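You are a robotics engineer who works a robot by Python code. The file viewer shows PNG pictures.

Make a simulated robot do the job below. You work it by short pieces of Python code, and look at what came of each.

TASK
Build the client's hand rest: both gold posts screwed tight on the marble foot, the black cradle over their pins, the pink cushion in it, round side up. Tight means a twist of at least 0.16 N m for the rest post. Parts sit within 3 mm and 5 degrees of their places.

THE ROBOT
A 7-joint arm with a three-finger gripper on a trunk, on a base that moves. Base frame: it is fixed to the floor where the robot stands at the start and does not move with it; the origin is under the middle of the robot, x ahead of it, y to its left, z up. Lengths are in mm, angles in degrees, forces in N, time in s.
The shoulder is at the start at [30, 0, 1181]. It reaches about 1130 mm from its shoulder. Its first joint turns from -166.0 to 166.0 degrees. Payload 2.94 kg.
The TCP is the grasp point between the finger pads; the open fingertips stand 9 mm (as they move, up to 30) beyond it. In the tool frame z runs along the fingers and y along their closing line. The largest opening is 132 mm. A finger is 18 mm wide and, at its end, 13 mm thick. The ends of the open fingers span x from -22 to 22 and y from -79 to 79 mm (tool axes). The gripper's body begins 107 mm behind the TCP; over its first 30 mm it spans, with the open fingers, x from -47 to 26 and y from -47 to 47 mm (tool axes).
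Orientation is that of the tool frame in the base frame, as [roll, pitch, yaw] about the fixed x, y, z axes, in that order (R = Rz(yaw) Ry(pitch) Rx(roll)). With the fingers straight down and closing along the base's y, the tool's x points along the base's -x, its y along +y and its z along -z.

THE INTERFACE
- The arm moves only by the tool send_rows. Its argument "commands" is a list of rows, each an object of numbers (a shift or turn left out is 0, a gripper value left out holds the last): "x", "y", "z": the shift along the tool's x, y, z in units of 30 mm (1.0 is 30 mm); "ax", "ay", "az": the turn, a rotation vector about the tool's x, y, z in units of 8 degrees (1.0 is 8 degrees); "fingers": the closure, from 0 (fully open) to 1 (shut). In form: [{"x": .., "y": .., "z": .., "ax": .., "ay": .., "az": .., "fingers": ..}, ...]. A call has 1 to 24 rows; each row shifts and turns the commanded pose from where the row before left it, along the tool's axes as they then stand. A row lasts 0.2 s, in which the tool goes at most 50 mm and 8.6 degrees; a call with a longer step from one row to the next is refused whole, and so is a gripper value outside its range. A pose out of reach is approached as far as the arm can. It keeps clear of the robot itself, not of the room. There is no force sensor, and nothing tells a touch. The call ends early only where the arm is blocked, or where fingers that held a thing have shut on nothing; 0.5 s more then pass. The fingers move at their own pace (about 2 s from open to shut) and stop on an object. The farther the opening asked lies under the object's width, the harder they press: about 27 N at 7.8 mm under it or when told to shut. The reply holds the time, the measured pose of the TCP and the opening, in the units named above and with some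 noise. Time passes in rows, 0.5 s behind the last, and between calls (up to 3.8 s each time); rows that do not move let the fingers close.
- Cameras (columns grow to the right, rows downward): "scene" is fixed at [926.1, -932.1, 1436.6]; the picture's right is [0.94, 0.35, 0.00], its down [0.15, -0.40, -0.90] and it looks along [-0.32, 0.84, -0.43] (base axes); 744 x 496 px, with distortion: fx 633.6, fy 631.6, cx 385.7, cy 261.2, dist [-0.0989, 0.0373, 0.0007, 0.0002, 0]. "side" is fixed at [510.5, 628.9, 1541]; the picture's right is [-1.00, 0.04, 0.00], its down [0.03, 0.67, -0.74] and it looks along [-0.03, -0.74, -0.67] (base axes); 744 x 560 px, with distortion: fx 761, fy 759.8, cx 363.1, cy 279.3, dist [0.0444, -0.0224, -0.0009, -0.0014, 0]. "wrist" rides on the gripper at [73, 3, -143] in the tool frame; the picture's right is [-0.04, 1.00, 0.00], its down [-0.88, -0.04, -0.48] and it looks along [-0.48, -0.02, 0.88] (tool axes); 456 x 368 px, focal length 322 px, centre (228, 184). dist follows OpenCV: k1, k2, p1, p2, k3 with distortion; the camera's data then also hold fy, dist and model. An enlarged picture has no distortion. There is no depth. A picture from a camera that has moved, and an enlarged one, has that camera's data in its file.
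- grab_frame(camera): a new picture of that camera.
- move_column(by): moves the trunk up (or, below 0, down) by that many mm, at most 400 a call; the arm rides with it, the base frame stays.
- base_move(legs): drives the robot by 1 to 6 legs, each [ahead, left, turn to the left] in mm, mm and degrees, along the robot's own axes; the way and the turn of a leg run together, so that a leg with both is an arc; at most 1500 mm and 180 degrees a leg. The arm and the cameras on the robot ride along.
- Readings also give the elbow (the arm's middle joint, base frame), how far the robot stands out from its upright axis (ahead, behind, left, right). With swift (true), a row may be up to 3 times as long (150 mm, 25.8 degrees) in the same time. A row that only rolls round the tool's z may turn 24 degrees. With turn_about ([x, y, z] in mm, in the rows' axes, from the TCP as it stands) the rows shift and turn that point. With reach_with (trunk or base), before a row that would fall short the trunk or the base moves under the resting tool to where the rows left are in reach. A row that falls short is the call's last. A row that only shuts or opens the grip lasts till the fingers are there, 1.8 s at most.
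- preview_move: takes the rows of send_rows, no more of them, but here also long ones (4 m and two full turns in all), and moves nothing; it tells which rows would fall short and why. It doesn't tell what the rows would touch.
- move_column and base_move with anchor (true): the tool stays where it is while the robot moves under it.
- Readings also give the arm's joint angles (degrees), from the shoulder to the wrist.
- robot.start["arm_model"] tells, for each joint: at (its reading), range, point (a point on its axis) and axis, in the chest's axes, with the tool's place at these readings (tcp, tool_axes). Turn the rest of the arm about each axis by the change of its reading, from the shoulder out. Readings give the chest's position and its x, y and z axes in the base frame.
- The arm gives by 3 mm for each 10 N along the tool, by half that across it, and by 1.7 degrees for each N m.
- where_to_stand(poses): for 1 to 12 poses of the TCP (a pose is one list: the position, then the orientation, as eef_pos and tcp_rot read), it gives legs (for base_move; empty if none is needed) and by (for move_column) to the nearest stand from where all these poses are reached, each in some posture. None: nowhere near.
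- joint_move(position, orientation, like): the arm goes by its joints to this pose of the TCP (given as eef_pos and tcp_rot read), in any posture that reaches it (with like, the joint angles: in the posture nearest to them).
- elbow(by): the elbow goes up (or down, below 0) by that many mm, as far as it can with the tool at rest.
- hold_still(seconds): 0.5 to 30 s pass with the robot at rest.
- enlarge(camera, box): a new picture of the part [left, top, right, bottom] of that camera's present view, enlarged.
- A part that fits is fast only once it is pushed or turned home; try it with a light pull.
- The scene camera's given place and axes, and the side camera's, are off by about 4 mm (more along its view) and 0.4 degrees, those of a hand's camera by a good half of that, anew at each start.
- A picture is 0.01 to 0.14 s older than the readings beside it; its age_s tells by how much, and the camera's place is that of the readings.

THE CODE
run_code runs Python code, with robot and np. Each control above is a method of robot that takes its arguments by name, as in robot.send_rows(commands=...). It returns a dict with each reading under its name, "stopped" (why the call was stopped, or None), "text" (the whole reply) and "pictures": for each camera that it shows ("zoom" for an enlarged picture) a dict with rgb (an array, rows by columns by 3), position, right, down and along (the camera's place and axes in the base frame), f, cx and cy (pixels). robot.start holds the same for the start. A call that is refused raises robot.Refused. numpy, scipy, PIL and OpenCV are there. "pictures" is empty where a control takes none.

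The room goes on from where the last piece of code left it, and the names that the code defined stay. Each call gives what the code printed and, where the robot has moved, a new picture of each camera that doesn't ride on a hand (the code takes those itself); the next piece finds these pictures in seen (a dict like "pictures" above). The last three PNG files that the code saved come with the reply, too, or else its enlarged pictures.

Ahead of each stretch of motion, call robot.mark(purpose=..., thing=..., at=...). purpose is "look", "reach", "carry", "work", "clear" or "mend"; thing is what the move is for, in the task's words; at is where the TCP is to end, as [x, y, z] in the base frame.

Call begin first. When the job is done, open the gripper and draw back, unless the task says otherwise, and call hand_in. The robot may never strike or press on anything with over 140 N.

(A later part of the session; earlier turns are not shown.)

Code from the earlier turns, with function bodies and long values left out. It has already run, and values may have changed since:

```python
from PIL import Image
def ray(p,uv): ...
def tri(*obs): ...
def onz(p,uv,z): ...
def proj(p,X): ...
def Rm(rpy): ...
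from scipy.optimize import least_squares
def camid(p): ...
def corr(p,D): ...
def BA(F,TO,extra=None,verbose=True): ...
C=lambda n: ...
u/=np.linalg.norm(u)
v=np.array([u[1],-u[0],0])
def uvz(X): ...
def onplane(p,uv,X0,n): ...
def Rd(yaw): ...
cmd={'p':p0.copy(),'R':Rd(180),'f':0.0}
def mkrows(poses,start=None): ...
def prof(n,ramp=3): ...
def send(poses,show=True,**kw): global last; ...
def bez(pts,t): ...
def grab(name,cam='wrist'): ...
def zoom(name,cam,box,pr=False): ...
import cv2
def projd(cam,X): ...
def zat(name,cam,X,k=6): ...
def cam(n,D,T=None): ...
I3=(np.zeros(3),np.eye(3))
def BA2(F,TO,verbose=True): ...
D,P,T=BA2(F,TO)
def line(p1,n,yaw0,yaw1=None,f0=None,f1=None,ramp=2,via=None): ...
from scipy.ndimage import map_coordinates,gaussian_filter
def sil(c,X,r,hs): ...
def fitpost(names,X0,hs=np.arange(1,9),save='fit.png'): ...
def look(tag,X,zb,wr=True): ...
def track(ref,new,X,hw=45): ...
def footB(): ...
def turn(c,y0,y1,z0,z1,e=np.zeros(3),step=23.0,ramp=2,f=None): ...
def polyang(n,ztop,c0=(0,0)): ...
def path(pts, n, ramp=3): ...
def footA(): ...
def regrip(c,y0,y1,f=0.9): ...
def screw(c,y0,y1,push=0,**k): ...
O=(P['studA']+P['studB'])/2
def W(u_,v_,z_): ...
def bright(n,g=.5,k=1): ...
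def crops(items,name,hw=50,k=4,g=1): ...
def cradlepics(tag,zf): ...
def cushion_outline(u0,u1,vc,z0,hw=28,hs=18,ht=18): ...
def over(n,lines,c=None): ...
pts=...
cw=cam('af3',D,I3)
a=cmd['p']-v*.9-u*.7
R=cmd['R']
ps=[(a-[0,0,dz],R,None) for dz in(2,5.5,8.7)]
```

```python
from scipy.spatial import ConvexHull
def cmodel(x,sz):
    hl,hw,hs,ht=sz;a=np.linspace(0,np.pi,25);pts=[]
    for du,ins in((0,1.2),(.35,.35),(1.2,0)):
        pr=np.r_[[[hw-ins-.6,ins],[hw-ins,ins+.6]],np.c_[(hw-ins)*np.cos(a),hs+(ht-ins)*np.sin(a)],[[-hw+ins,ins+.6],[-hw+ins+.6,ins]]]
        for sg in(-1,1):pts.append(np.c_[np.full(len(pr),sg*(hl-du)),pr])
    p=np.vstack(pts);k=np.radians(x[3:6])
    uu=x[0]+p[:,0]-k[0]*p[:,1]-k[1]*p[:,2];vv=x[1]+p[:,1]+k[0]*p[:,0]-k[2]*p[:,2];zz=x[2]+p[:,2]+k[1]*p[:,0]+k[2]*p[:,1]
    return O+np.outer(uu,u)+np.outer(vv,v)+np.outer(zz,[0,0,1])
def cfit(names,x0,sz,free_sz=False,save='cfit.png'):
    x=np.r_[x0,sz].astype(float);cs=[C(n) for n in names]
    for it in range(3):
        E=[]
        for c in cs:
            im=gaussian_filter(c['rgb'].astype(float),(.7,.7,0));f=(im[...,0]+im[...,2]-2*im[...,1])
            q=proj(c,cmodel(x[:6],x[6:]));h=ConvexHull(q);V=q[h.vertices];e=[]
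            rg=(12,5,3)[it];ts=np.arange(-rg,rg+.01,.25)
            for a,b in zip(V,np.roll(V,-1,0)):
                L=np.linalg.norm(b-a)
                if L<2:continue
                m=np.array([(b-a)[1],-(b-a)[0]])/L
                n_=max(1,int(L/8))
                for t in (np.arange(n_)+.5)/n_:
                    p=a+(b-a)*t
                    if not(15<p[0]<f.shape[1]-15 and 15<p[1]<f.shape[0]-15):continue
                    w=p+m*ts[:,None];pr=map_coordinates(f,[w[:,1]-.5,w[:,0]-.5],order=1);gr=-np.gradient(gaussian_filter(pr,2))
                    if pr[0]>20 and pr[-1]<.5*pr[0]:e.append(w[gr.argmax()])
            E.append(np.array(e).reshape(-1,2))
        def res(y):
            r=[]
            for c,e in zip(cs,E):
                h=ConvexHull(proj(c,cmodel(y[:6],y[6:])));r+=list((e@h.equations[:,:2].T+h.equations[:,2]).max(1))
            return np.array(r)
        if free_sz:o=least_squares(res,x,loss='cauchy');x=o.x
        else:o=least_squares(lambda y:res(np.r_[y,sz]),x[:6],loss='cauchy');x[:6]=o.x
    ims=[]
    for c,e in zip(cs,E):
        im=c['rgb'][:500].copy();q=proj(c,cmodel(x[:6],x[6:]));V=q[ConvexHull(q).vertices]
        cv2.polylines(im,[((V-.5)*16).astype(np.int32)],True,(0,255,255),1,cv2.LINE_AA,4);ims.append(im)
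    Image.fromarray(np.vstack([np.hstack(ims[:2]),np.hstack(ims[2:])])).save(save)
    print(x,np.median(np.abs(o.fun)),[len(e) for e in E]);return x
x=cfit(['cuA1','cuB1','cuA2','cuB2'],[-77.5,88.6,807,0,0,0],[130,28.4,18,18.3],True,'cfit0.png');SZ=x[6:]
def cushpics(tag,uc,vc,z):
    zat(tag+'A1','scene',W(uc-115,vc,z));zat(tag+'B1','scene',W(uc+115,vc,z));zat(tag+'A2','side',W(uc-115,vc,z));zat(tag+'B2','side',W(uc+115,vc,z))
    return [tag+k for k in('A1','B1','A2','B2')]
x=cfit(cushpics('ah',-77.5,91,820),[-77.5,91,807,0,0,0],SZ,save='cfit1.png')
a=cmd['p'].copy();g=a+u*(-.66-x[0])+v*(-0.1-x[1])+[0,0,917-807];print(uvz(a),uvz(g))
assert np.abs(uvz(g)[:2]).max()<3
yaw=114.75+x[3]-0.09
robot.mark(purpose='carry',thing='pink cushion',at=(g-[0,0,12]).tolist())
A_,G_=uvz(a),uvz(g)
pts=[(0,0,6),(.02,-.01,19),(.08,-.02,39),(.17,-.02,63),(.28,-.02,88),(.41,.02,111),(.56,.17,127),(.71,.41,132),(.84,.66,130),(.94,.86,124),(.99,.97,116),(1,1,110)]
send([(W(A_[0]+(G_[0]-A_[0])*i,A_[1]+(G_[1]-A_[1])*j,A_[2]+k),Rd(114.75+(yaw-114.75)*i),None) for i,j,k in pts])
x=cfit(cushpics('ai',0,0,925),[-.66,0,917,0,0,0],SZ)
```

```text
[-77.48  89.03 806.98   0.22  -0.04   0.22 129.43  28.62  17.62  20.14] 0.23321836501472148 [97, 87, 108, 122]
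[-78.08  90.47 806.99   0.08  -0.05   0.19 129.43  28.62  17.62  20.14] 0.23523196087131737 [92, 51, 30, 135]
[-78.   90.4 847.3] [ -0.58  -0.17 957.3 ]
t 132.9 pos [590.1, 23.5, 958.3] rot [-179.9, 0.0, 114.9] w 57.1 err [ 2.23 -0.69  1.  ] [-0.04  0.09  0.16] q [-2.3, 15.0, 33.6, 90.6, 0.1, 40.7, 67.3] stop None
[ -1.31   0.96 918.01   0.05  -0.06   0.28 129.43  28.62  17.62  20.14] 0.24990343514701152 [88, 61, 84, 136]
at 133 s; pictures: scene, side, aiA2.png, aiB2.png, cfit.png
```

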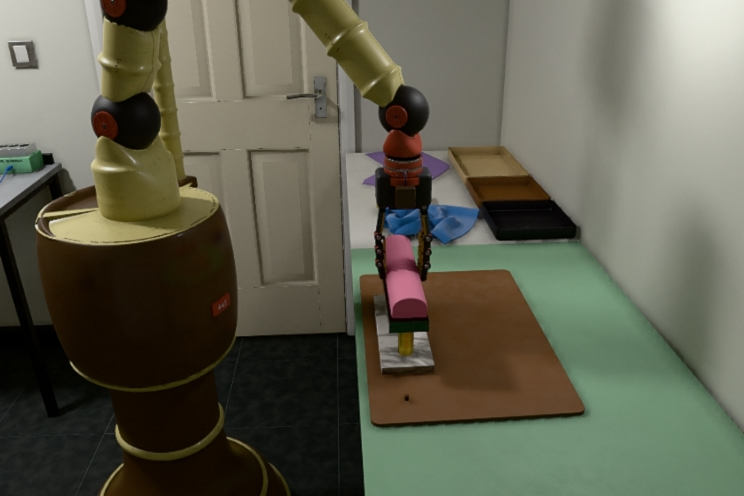

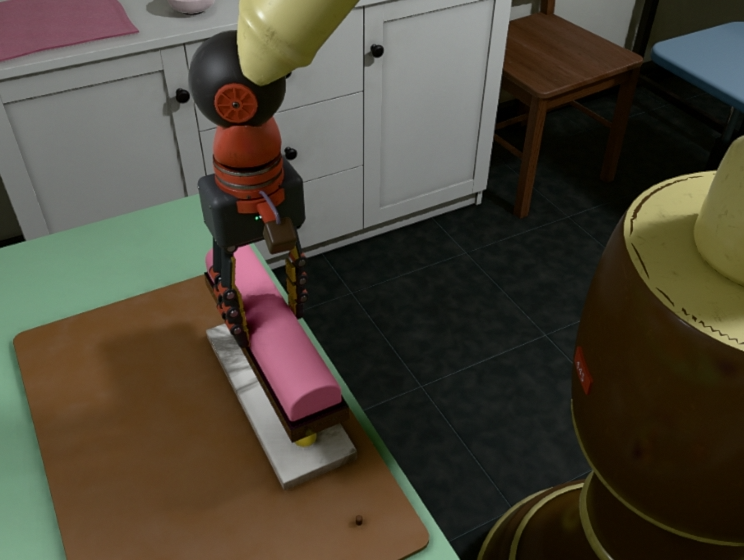

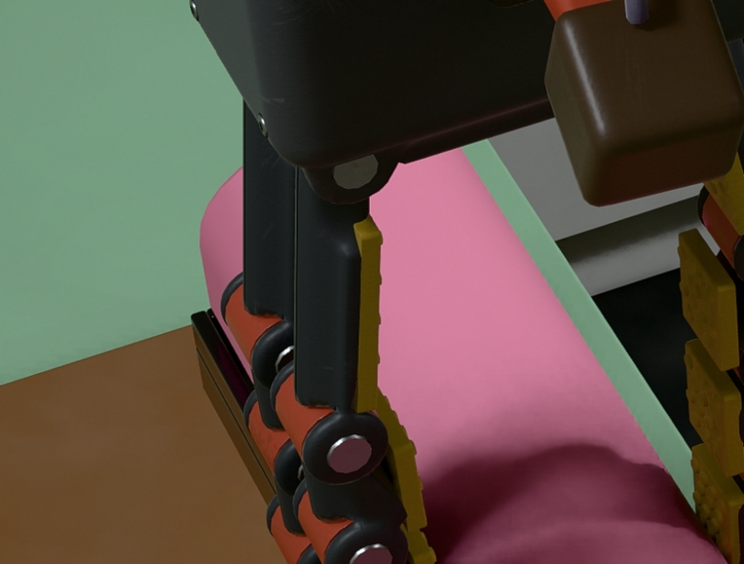

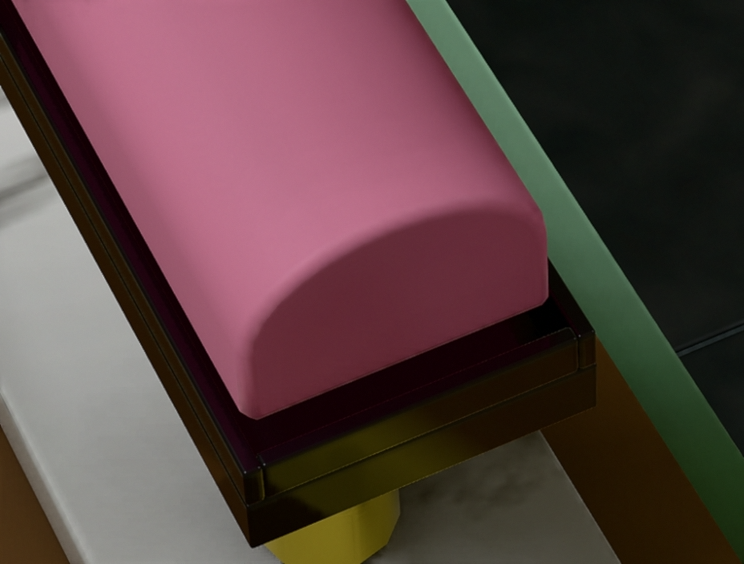

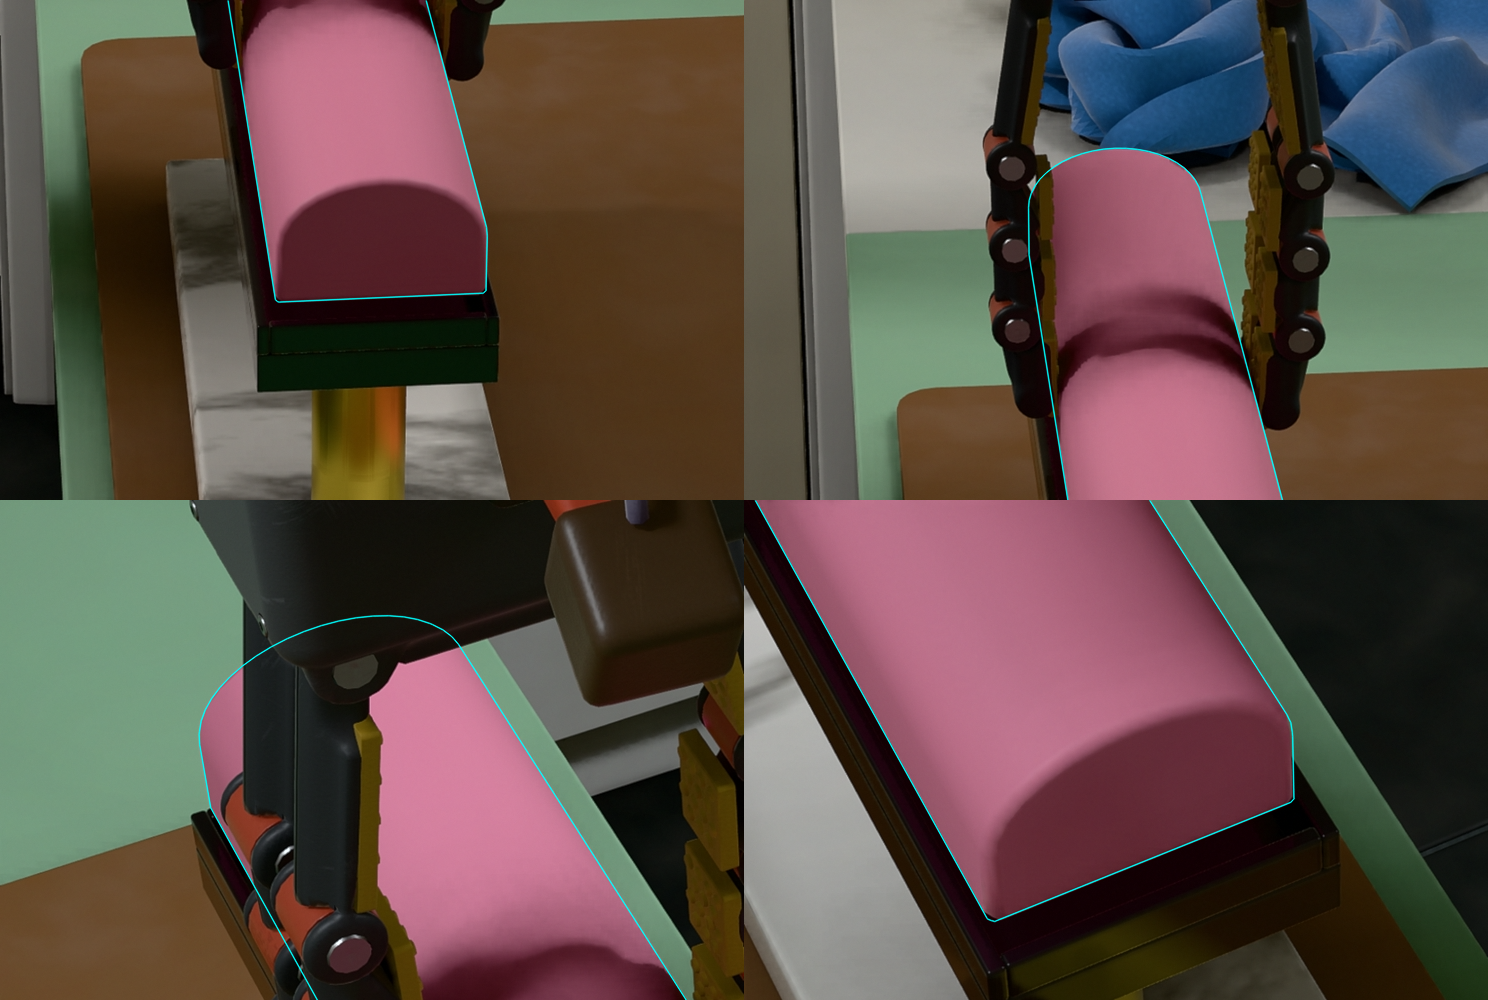

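```python
cs=np.array([uvz(onz(C(n),px,913.5)) for n,px in[('aiB2',(595,330)),('aiB2',(247,475)),('aiA1',(257,327)),('aiA1',(499,317))]]);print(cs,cs.mean(0))
assert np.abs(cs.mean(0)[:2]-[-.6,-.1]).max()<.6
a=cmd['p']+u*.65-v*1.0;R=cmd['R']
robot.mark(purpose='carry',thing='pink cushion',at=(a-[0,0,16]).tolist())
send([(a-[0,0,dz],R,None) for dz in(1.5,3.5,6.5,10,13,15,16.3)])
x=cfit(cushpics('aj',0,0,920),[-.66,0,905,0,0,0],SZ)
```

```text
[[ 133.74  -32.77  913.5 ]
 [ 134.13   32.56  913.5 ]
 [-134.89  -33.15  913.5 ]
 [-134.75   32.51  913.5 ]] [ -0.44  -0.21 913.5 ]
t 134.4 pos [588.0, 23.6, 944.9] rot [-179.9, 0.1, 114.9] w 57.1 err [ 1.31 -0.76  3.9 ] [-0.13  0.05  0.16] q [-2.3, 16.0, 34.2, 90.3, 0.1, 39.4, 67.3] stop None
[ -0.63  -0.97 905.26   0.    -0.11  -4.01 129.43  28.62  17.62  20.14] 0.3070858457930399 [60, 56, 71, 54]
at 134 s; pictures: scene, side, ajA2.png, ajB2.png, cfit.png
```

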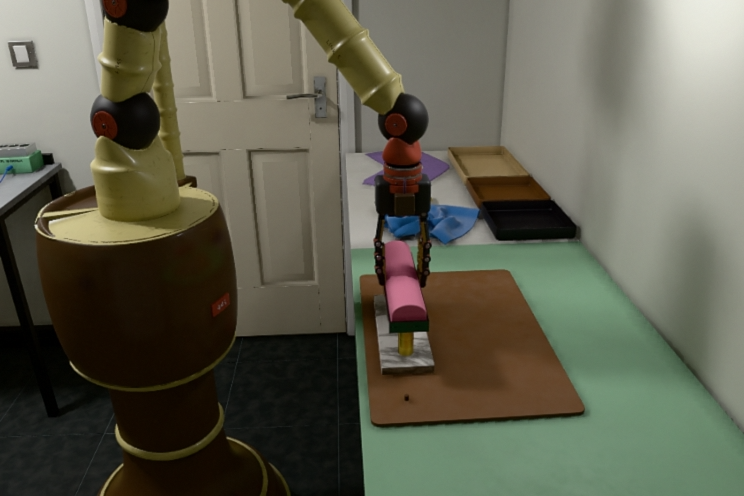

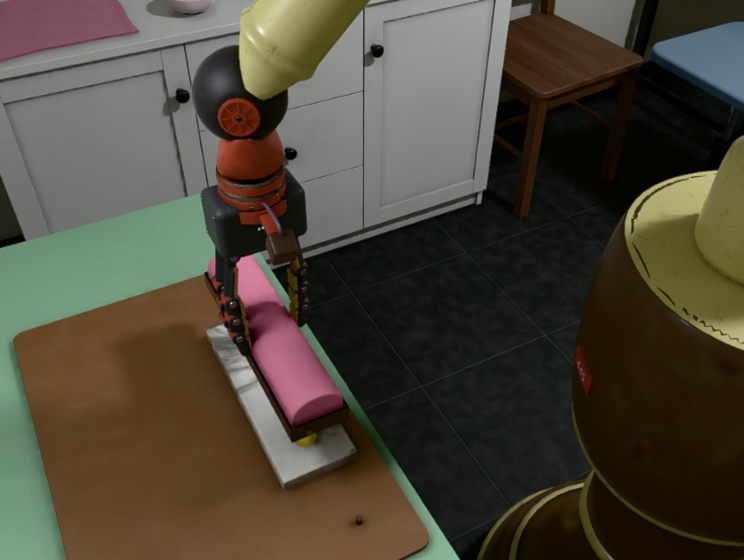

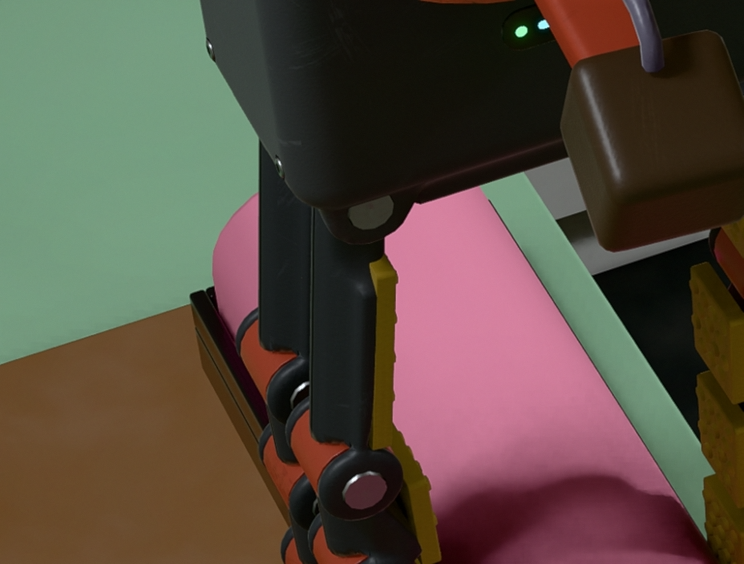

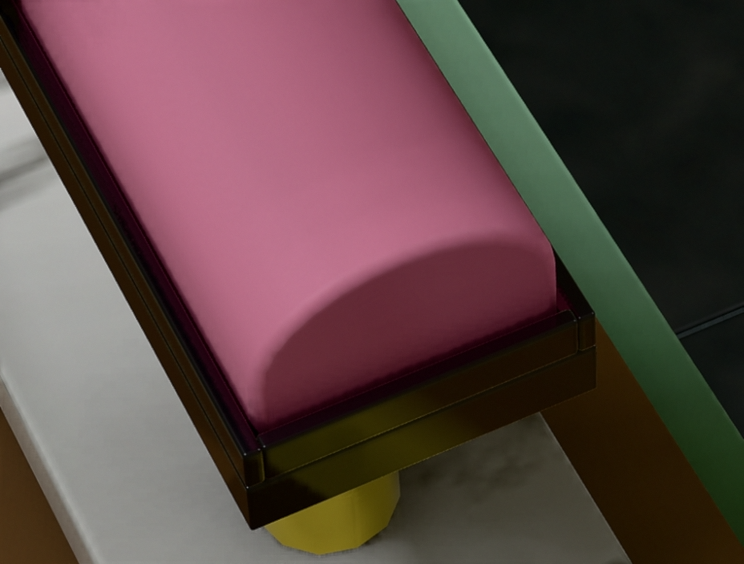

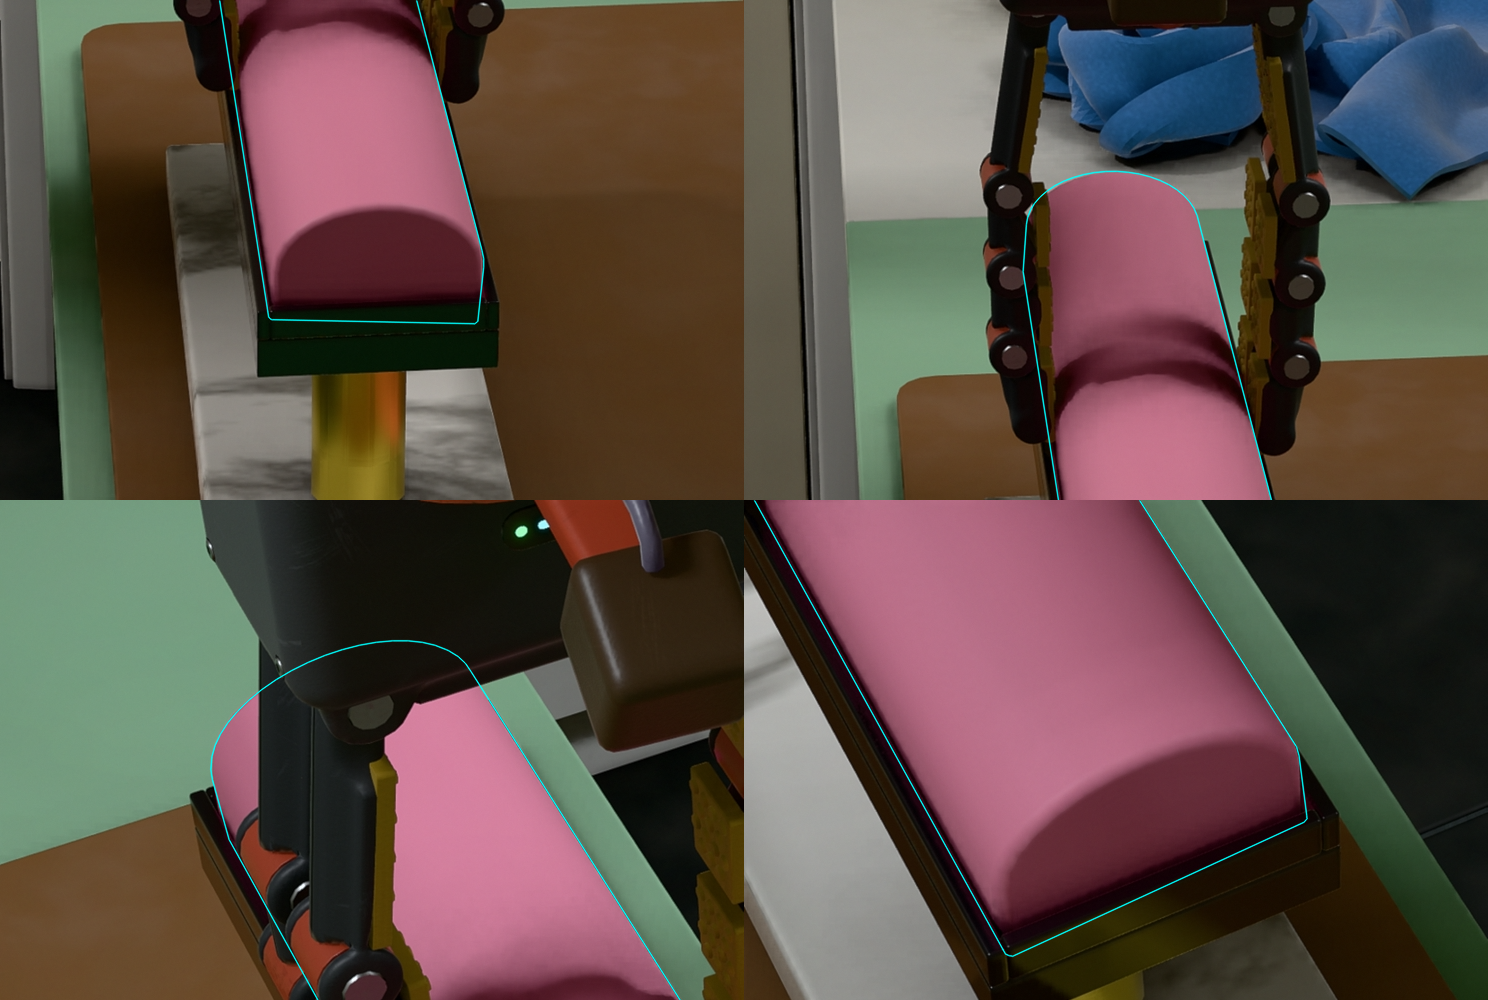

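```python
a=cmd['p']+[0,0,2.5];R=cmd['R'];g=a+[-50,-15,150]
robot.mark(purpose='clear',thing='pink cushion',at=g.tolist())
ps=[(a,R,None),(a,R,1-74/132)]+[(q,R,0.0) for q,t in path([a,a+[0,0,100],g],8,3)]
send(ps)
nm=cushpics('ak',0,0,920)
L=cushion_outline(-.65-129.4,-.65+129.4,-.05,904.8,28.6,17.6,20.1)
Image.fromarray(np.vstack([np.hstack([over(n,L)[:500] for n in nm[:2]]),np.hstack([over(n,L)[:500] for n in nm[2:]])])).save('final.png')
footA();print(fitpost(['fA'],[623.8,-53,822.8],save=None))
zoom('fin1','scene',[330,225,530,400]);zoom('fin2','side',[160,235,420,500])
Image.open('final.png').save('final2.png')
```

```text
t 137.5 pos [536.3, 8.8, 1094.0] rot [179.9, 0.1, 115.1] w 131.4 err [-0.39 -0.56  0.5 ] [-0.05 -0.13  0.36] q [-0.8, 0.5, 28.5, 98.1, 0.1, 52.6, 65.8] stop None
foot near end [ 0.15 -0.6   0.97] [-0.03 -0.48  0.99]
(array([-2232215.84,  6555988.59, -4604011.15,   100921.08]), np.float64(0.20817062421166016))
at 138 s; pictures: scene, side, fin1.png, fin2.png, final2.png
```

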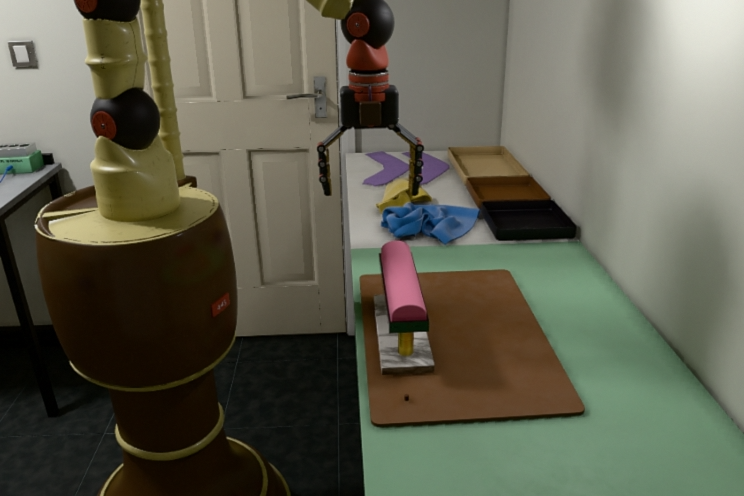

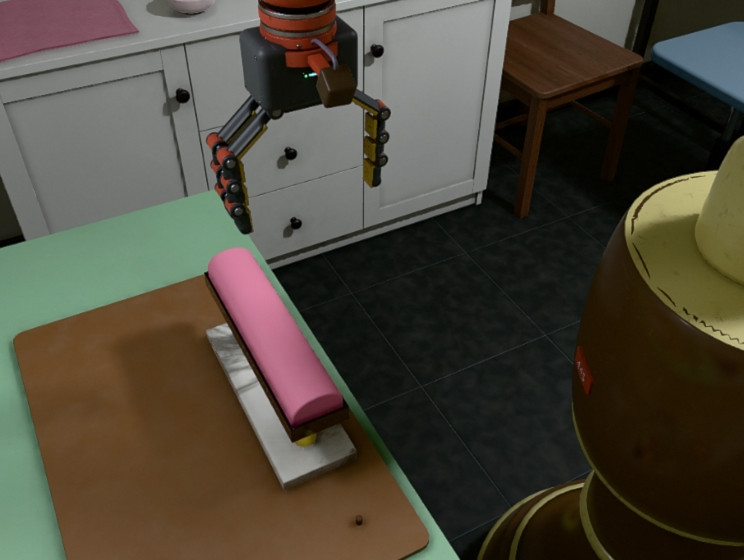

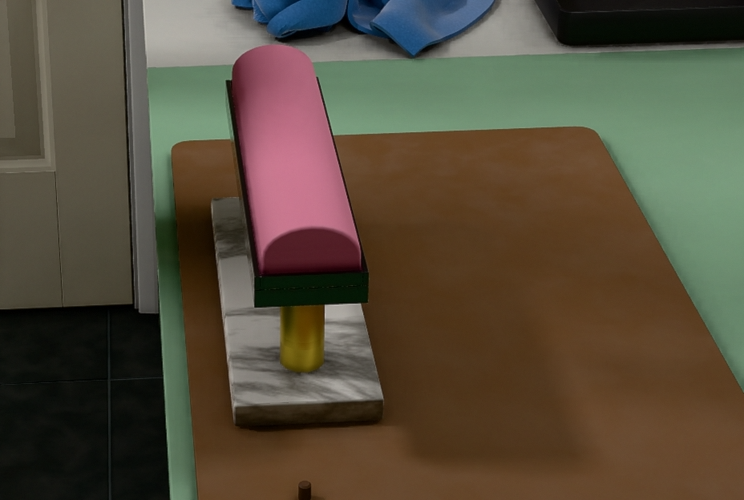

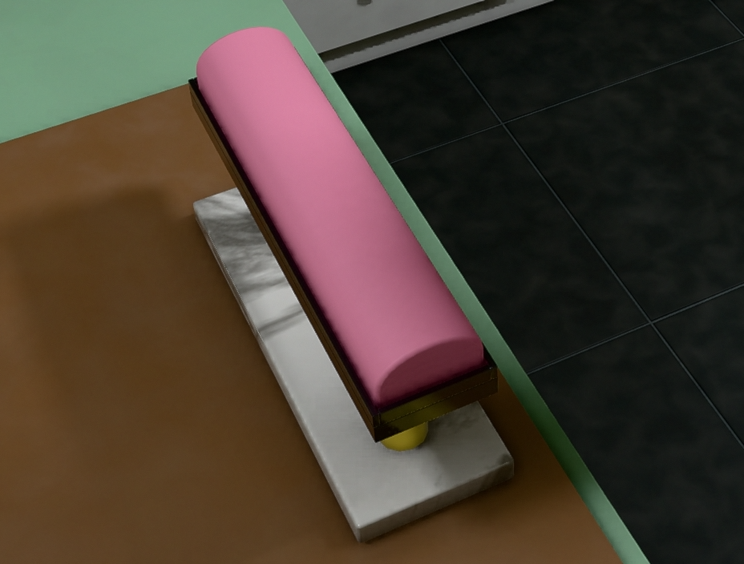

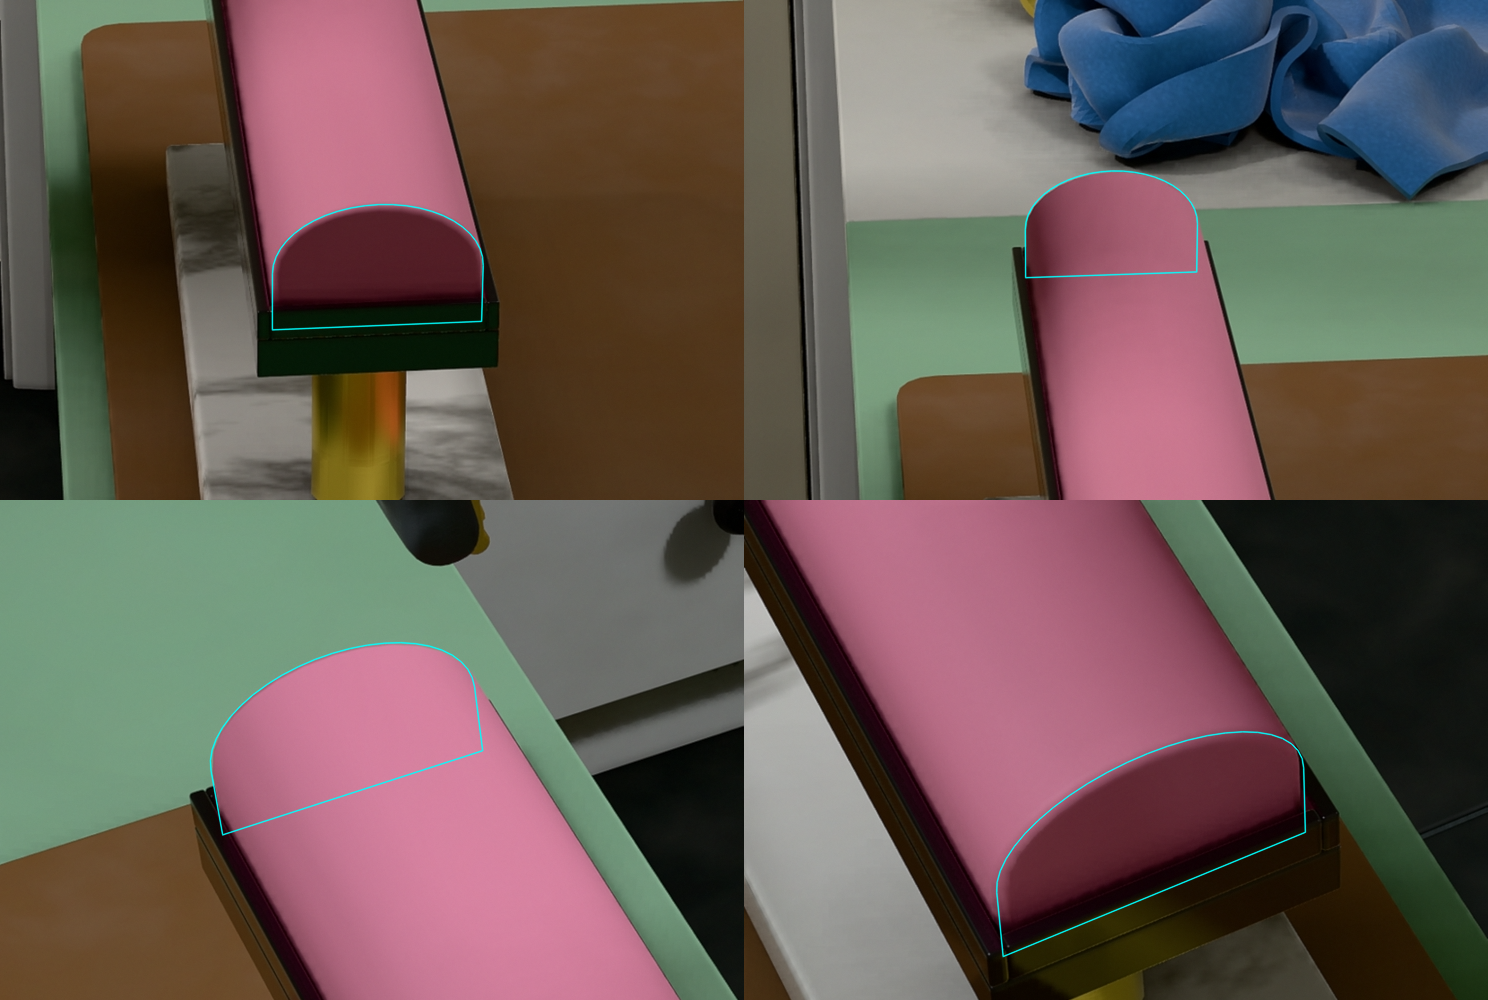

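Request:
hand_in()

```text
Handed in.
```

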